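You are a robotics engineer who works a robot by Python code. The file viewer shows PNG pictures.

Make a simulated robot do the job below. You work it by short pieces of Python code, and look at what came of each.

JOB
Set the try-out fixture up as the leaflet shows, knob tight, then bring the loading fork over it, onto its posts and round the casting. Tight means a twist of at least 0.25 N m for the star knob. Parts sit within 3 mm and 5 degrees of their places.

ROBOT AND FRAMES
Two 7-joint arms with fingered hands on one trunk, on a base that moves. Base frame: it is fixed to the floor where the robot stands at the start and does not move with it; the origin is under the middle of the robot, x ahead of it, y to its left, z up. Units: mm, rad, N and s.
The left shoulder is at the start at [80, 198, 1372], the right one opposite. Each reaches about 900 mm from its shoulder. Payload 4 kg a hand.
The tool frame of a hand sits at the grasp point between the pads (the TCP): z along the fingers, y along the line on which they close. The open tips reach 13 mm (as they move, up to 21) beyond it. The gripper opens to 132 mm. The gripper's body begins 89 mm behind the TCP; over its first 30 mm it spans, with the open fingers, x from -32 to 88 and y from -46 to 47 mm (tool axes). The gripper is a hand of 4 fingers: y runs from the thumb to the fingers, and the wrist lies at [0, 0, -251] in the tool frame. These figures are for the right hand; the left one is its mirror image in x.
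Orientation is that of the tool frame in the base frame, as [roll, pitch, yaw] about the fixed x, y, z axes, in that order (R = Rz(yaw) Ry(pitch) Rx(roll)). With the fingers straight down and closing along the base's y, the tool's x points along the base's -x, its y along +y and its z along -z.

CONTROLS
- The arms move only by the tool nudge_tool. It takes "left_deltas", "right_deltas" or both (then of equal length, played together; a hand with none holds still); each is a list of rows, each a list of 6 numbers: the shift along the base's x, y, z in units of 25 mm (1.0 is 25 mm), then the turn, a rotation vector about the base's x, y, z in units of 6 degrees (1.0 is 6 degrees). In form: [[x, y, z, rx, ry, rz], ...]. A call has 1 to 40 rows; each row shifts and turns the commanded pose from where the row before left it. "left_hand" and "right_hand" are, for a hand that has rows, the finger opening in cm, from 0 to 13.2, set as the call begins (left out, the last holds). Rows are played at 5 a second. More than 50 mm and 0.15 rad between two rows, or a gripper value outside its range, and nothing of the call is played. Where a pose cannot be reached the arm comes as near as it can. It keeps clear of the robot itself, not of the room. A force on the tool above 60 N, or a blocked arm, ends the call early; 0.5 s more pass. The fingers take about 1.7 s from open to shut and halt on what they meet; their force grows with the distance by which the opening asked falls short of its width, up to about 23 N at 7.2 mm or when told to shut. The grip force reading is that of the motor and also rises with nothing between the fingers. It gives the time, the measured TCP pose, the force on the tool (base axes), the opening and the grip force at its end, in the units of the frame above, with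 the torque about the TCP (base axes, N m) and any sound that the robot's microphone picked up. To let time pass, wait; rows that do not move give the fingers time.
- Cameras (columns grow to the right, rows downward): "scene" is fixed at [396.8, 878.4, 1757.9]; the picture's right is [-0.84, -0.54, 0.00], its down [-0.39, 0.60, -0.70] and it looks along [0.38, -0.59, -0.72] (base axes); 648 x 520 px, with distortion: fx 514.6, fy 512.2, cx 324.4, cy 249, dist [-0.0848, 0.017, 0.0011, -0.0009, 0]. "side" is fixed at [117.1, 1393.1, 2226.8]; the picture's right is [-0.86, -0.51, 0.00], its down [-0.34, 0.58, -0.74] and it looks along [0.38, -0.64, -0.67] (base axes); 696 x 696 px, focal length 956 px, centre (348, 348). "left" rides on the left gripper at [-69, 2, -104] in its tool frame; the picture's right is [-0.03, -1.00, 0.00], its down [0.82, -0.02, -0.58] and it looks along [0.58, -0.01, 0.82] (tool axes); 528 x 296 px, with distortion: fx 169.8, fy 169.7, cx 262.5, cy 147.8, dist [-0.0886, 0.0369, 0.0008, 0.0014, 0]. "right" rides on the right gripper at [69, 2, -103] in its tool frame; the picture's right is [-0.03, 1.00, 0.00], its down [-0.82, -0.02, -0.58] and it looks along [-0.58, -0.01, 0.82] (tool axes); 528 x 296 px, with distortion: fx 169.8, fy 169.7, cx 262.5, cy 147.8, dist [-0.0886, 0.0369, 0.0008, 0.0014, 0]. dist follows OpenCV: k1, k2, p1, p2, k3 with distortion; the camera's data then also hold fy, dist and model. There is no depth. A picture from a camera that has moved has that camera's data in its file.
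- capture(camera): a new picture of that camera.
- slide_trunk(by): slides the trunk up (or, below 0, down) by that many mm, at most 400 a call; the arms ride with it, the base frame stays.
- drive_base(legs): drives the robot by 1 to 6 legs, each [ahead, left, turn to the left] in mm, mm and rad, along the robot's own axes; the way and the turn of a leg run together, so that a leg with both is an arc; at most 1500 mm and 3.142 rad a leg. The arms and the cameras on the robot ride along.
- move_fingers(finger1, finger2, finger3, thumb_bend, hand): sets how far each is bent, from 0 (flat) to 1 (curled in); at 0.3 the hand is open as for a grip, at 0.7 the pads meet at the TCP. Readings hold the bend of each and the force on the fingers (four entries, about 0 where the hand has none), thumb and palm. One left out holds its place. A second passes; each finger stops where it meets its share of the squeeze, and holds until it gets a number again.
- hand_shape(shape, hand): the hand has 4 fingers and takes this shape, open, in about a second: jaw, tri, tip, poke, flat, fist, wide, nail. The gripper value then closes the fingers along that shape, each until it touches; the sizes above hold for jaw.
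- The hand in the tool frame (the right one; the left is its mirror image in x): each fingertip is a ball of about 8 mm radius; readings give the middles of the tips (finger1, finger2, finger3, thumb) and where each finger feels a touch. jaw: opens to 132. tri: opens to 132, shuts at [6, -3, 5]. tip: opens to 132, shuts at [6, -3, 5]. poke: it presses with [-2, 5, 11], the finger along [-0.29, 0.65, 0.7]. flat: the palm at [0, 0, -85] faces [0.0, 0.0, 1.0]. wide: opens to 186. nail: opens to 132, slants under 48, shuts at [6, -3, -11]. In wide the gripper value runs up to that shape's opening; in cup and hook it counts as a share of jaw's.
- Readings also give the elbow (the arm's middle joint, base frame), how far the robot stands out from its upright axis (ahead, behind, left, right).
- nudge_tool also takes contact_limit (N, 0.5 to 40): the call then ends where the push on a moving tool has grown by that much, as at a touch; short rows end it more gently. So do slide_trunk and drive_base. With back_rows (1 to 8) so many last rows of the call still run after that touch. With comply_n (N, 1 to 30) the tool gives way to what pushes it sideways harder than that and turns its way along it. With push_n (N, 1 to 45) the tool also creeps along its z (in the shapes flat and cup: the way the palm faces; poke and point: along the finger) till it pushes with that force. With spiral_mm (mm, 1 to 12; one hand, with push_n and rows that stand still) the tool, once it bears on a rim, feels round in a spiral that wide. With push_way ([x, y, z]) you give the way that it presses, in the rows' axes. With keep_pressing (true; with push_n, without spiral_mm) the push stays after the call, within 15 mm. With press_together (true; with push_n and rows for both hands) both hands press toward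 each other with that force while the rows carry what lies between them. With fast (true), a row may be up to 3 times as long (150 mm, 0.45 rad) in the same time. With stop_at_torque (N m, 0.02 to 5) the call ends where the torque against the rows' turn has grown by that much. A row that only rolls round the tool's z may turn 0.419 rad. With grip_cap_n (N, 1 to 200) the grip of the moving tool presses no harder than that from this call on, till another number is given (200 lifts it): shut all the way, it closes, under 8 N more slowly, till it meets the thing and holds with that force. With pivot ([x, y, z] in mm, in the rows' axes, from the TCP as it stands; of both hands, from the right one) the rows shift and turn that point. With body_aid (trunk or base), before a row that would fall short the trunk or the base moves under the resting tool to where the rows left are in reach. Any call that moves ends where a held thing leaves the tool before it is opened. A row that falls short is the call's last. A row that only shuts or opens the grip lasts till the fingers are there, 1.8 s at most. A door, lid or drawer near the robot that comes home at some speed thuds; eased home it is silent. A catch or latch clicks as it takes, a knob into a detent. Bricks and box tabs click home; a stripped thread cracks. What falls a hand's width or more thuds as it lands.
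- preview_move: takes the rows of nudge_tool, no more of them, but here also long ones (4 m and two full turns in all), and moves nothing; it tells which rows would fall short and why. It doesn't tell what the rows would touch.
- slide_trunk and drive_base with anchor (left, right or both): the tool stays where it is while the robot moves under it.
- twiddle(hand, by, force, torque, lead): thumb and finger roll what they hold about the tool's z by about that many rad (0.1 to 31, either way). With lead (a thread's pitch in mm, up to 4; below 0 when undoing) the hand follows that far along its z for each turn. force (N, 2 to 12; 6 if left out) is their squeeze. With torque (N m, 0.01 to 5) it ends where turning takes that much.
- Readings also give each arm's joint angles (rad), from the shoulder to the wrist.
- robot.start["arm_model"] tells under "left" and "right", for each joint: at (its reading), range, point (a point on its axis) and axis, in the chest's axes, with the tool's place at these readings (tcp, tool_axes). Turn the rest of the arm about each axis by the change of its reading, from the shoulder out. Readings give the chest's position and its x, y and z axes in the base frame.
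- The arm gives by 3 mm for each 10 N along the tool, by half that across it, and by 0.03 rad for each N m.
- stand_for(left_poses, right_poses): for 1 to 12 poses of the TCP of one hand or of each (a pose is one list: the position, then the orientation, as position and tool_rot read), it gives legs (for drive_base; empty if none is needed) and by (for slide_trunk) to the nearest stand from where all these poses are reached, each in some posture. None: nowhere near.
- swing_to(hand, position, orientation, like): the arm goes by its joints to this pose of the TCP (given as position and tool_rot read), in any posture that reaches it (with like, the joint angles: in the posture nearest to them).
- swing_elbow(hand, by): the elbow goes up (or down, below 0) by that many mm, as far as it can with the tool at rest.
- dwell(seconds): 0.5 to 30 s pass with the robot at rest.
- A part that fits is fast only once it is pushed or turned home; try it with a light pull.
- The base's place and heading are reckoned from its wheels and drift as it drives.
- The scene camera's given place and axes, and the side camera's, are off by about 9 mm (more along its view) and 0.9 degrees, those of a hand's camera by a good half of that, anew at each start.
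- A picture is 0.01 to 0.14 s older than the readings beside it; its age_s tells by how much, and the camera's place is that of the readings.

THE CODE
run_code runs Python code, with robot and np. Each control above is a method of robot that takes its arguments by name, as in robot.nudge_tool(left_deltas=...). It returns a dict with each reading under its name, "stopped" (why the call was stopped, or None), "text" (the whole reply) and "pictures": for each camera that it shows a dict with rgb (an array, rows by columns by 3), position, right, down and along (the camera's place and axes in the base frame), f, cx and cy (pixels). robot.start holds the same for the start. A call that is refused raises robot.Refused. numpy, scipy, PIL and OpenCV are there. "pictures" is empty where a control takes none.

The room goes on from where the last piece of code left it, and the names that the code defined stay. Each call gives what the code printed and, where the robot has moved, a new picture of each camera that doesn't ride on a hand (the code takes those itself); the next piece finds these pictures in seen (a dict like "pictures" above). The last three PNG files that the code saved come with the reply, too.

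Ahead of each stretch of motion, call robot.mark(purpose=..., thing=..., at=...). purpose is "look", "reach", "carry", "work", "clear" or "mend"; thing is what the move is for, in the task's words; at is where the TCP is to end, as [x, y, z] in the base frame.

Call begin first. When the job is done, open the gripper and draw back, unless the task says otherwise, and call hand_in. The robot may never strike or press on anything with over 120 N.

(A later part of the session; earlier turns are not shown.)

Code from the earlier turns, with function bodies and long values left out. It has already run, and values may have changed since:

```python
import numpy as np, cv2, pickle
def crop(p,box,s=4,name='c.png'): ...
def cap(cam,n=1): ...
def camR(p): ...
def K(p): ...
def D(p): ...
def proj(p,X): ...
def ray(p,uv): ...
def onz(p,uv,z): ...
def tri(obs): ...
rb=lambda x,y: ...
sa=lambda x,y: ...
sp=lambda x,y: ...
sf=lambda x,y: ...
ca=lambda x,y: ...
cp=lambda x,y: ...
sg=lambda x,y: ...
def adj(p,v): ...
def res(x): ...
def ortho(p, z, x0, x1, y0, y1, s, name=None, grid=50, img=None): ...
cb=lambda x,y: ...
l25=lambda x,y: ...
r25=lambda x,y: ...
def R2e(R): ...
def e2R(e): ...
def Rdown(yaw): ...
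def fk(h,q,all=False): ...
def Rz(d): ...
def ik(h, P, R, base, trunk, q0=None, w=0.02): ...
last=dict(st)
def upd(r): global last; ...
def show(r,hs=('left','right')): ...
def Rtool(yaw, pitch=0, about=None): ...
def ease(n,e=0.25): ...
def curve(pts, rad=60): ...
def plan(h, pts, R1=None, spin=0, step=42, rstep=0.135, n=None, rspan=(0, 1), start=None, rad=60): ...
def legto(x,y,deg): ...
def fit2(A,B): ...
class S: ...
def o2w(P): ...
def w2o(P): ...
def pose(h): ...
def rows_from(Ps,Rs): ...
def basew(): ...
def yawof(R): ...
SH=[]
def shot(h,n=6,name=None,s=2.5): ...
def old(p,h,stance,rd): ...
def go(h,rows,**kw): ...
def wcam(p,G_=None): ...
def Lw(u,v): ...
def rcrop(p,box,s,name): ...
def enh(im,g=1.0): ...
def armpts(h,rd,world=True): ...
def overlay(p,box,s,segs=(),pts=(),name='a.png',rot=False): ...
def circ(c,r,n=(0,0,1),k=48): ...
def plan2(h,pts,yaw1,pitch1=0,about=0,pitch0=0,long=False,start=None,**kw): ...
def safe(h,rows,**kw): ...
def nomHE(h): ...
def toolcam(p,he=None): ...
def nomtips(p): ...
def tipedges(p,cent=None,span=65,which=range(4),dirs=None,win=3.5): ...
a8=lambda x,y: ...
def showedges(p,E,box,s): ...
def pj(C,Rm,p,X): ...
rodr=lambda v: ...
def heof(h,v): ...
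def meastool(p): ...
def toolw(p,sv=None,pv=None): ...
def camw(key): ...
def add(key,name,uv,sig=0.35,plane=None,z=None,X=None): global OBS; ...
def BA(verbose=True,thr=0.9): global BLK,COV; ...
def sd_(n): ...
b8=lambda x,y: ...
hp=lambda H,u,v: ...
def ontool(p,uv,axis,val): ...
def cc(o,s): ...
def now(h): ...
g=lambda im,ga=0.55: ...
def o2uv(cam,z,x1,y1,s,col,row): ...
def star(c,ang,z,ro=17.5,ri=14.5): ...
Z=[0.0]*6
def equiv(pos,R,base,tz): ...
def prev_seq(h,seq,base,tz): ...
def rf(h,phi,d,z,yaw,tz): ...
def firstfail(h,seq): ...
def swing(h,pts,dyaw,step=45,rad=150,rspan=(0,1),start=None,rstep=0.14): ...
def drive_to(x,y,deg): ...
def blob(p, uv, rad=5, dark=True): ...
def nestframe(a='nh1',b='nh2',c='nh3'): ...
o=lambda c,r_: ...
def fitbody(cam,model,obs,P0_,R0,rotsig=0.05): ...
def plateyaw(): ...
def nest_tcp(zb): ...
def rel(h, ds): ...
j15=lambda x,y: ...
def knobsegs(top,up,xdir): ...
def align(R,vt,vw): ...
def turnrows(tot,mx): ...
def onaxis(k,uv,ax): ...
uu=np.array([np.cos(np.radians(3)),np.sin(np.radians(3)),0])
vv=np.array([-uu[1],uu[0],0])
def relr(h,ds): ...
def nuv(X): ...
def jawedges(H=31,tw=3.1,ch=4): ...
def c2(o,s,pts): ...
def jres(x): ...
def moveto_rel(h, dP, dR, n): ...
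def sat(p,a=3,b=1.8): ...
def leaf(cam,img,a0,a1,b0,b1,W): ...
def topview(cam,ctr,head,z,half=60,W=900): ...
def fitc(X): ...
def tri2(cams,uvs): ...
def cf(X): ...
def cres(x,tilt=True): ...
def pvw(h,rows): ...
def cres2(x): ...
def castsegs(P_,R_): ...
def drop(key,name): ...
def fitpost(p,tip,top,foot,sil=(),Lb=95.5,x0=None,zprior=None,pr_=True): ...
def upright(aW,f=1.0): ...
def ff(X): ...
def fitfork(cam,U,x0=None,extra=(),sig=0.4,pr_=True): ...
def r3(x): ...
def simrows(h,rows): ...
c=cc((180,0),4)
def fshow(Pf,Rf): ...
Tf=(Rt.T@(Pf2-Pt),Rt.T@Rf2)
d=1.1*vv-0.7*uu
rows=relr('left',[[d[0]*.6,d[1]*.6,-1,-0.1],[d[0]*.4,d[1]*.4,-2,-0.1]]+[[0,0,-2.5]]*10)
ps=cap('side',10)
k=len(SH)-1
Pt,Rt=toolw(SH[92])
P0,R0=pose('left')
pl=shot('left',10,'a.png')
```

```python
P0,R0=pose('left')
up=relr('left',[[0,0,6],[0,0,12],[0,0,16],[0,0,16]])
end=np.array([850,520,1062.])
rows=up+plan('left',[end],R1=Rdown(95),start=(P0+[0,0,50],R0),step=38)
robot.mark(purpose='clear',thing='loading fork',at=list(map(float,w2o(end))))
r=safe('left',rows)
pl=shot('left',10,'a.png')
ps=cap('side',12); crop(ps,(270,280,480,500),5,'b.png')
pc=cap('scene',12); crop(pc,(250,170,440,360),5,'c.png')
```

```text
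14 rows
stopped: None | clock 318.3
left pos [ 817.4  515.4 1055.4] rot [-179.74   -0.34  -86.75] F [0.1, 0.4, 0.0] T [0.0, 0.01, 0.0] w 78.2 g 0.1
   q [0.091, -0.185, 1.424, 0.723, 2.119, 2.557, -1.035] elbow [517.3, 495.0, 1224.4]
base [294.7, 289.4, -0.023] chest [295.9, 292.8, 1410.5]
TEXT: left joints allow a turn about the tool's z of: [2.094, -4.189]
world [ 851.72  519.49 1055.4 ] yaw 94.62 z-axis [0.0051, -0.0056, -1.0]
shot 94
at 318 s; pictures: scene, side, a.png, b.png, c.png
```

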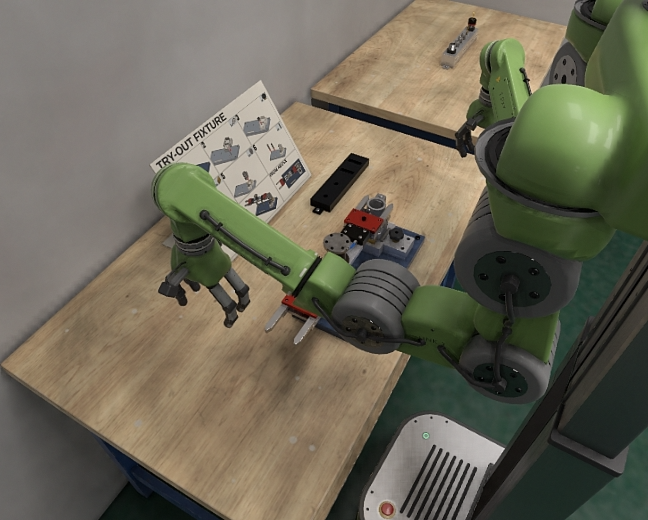

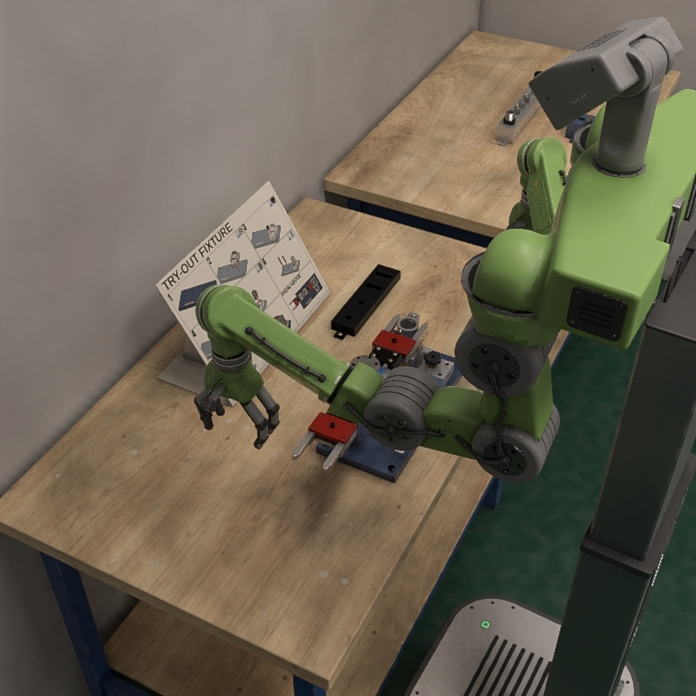

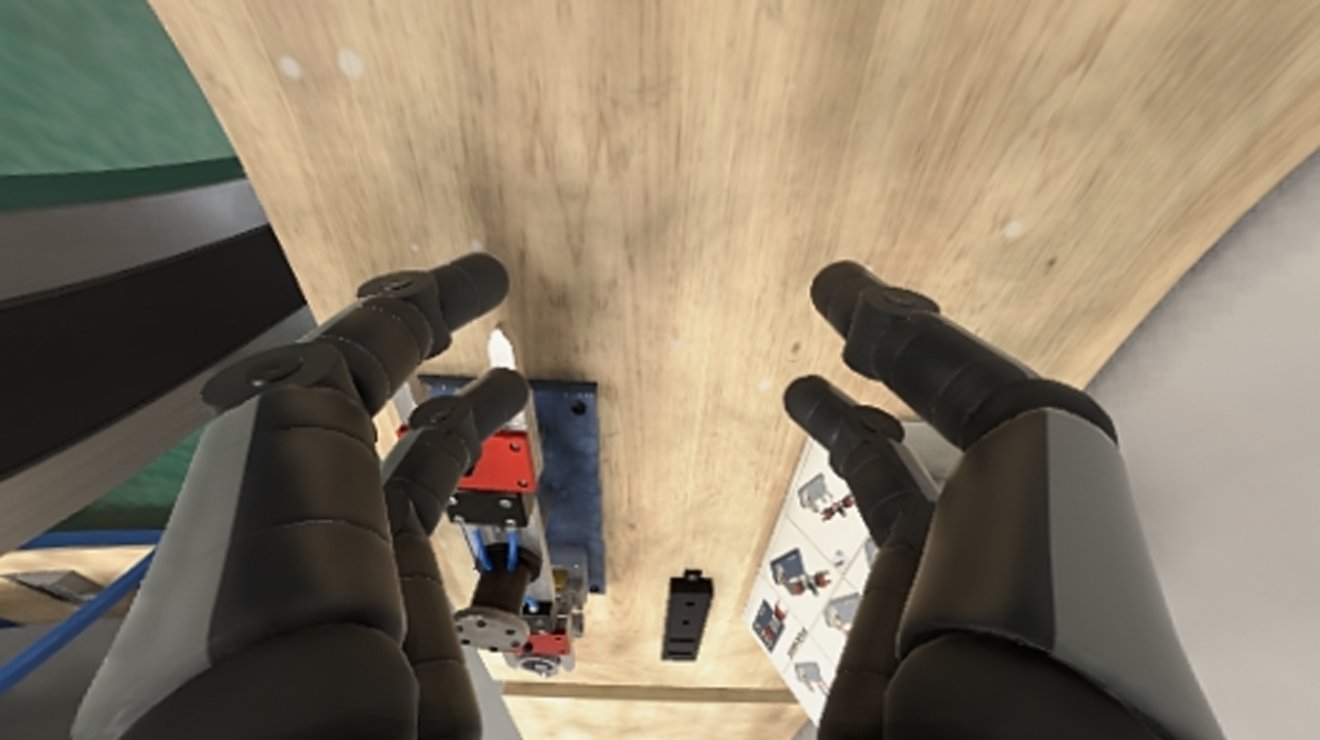

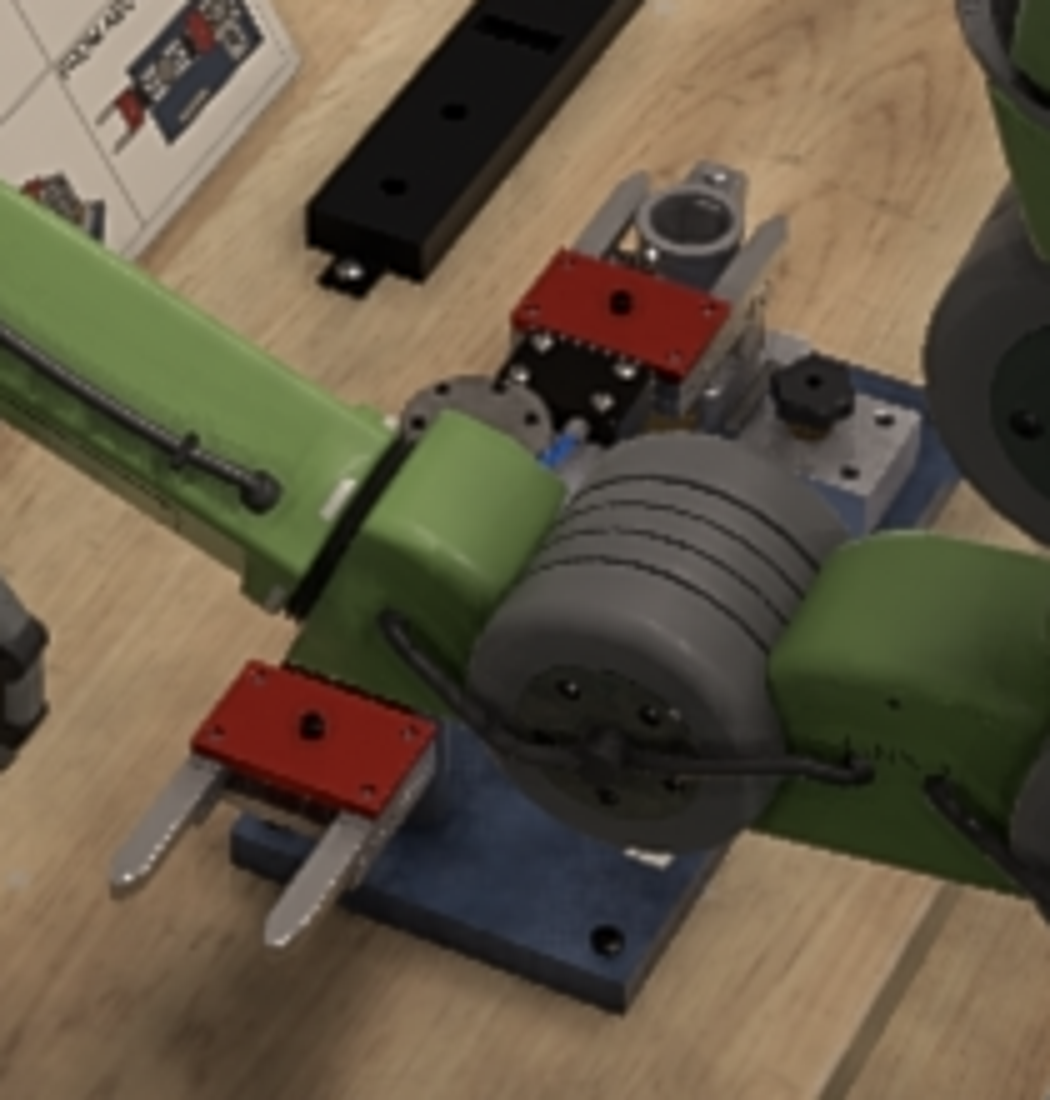

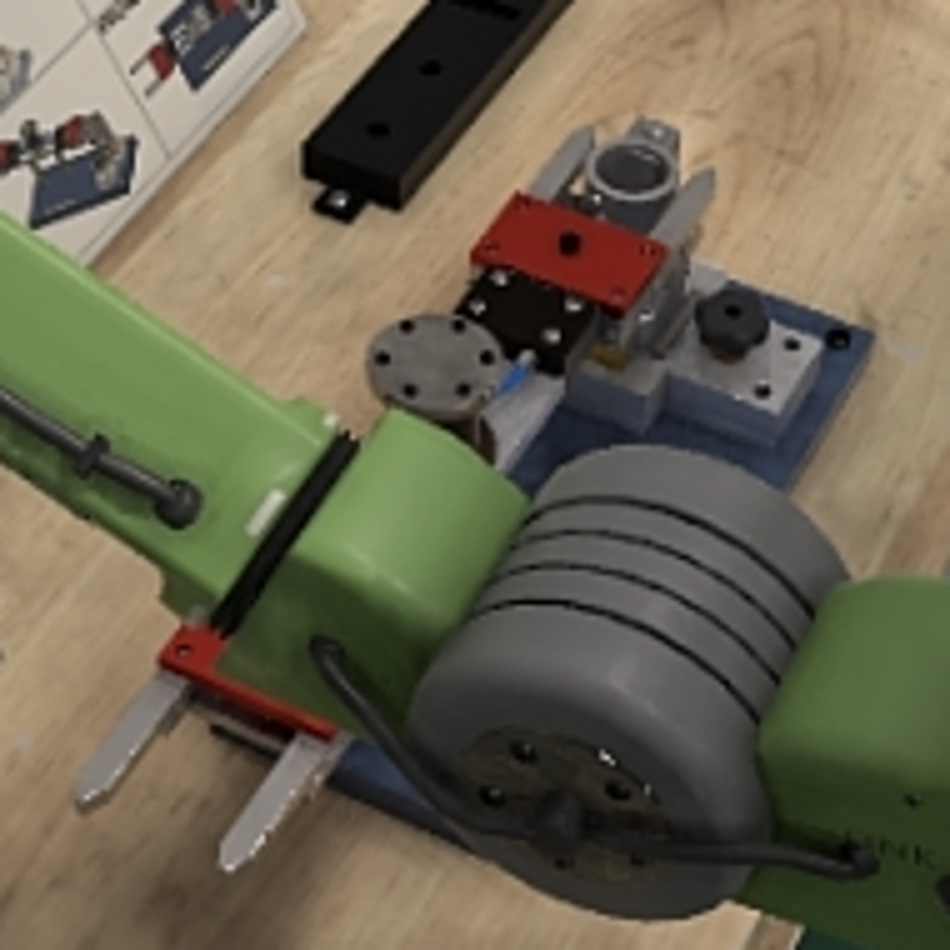

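Request:
hand_in()

```text
Handed in.
```

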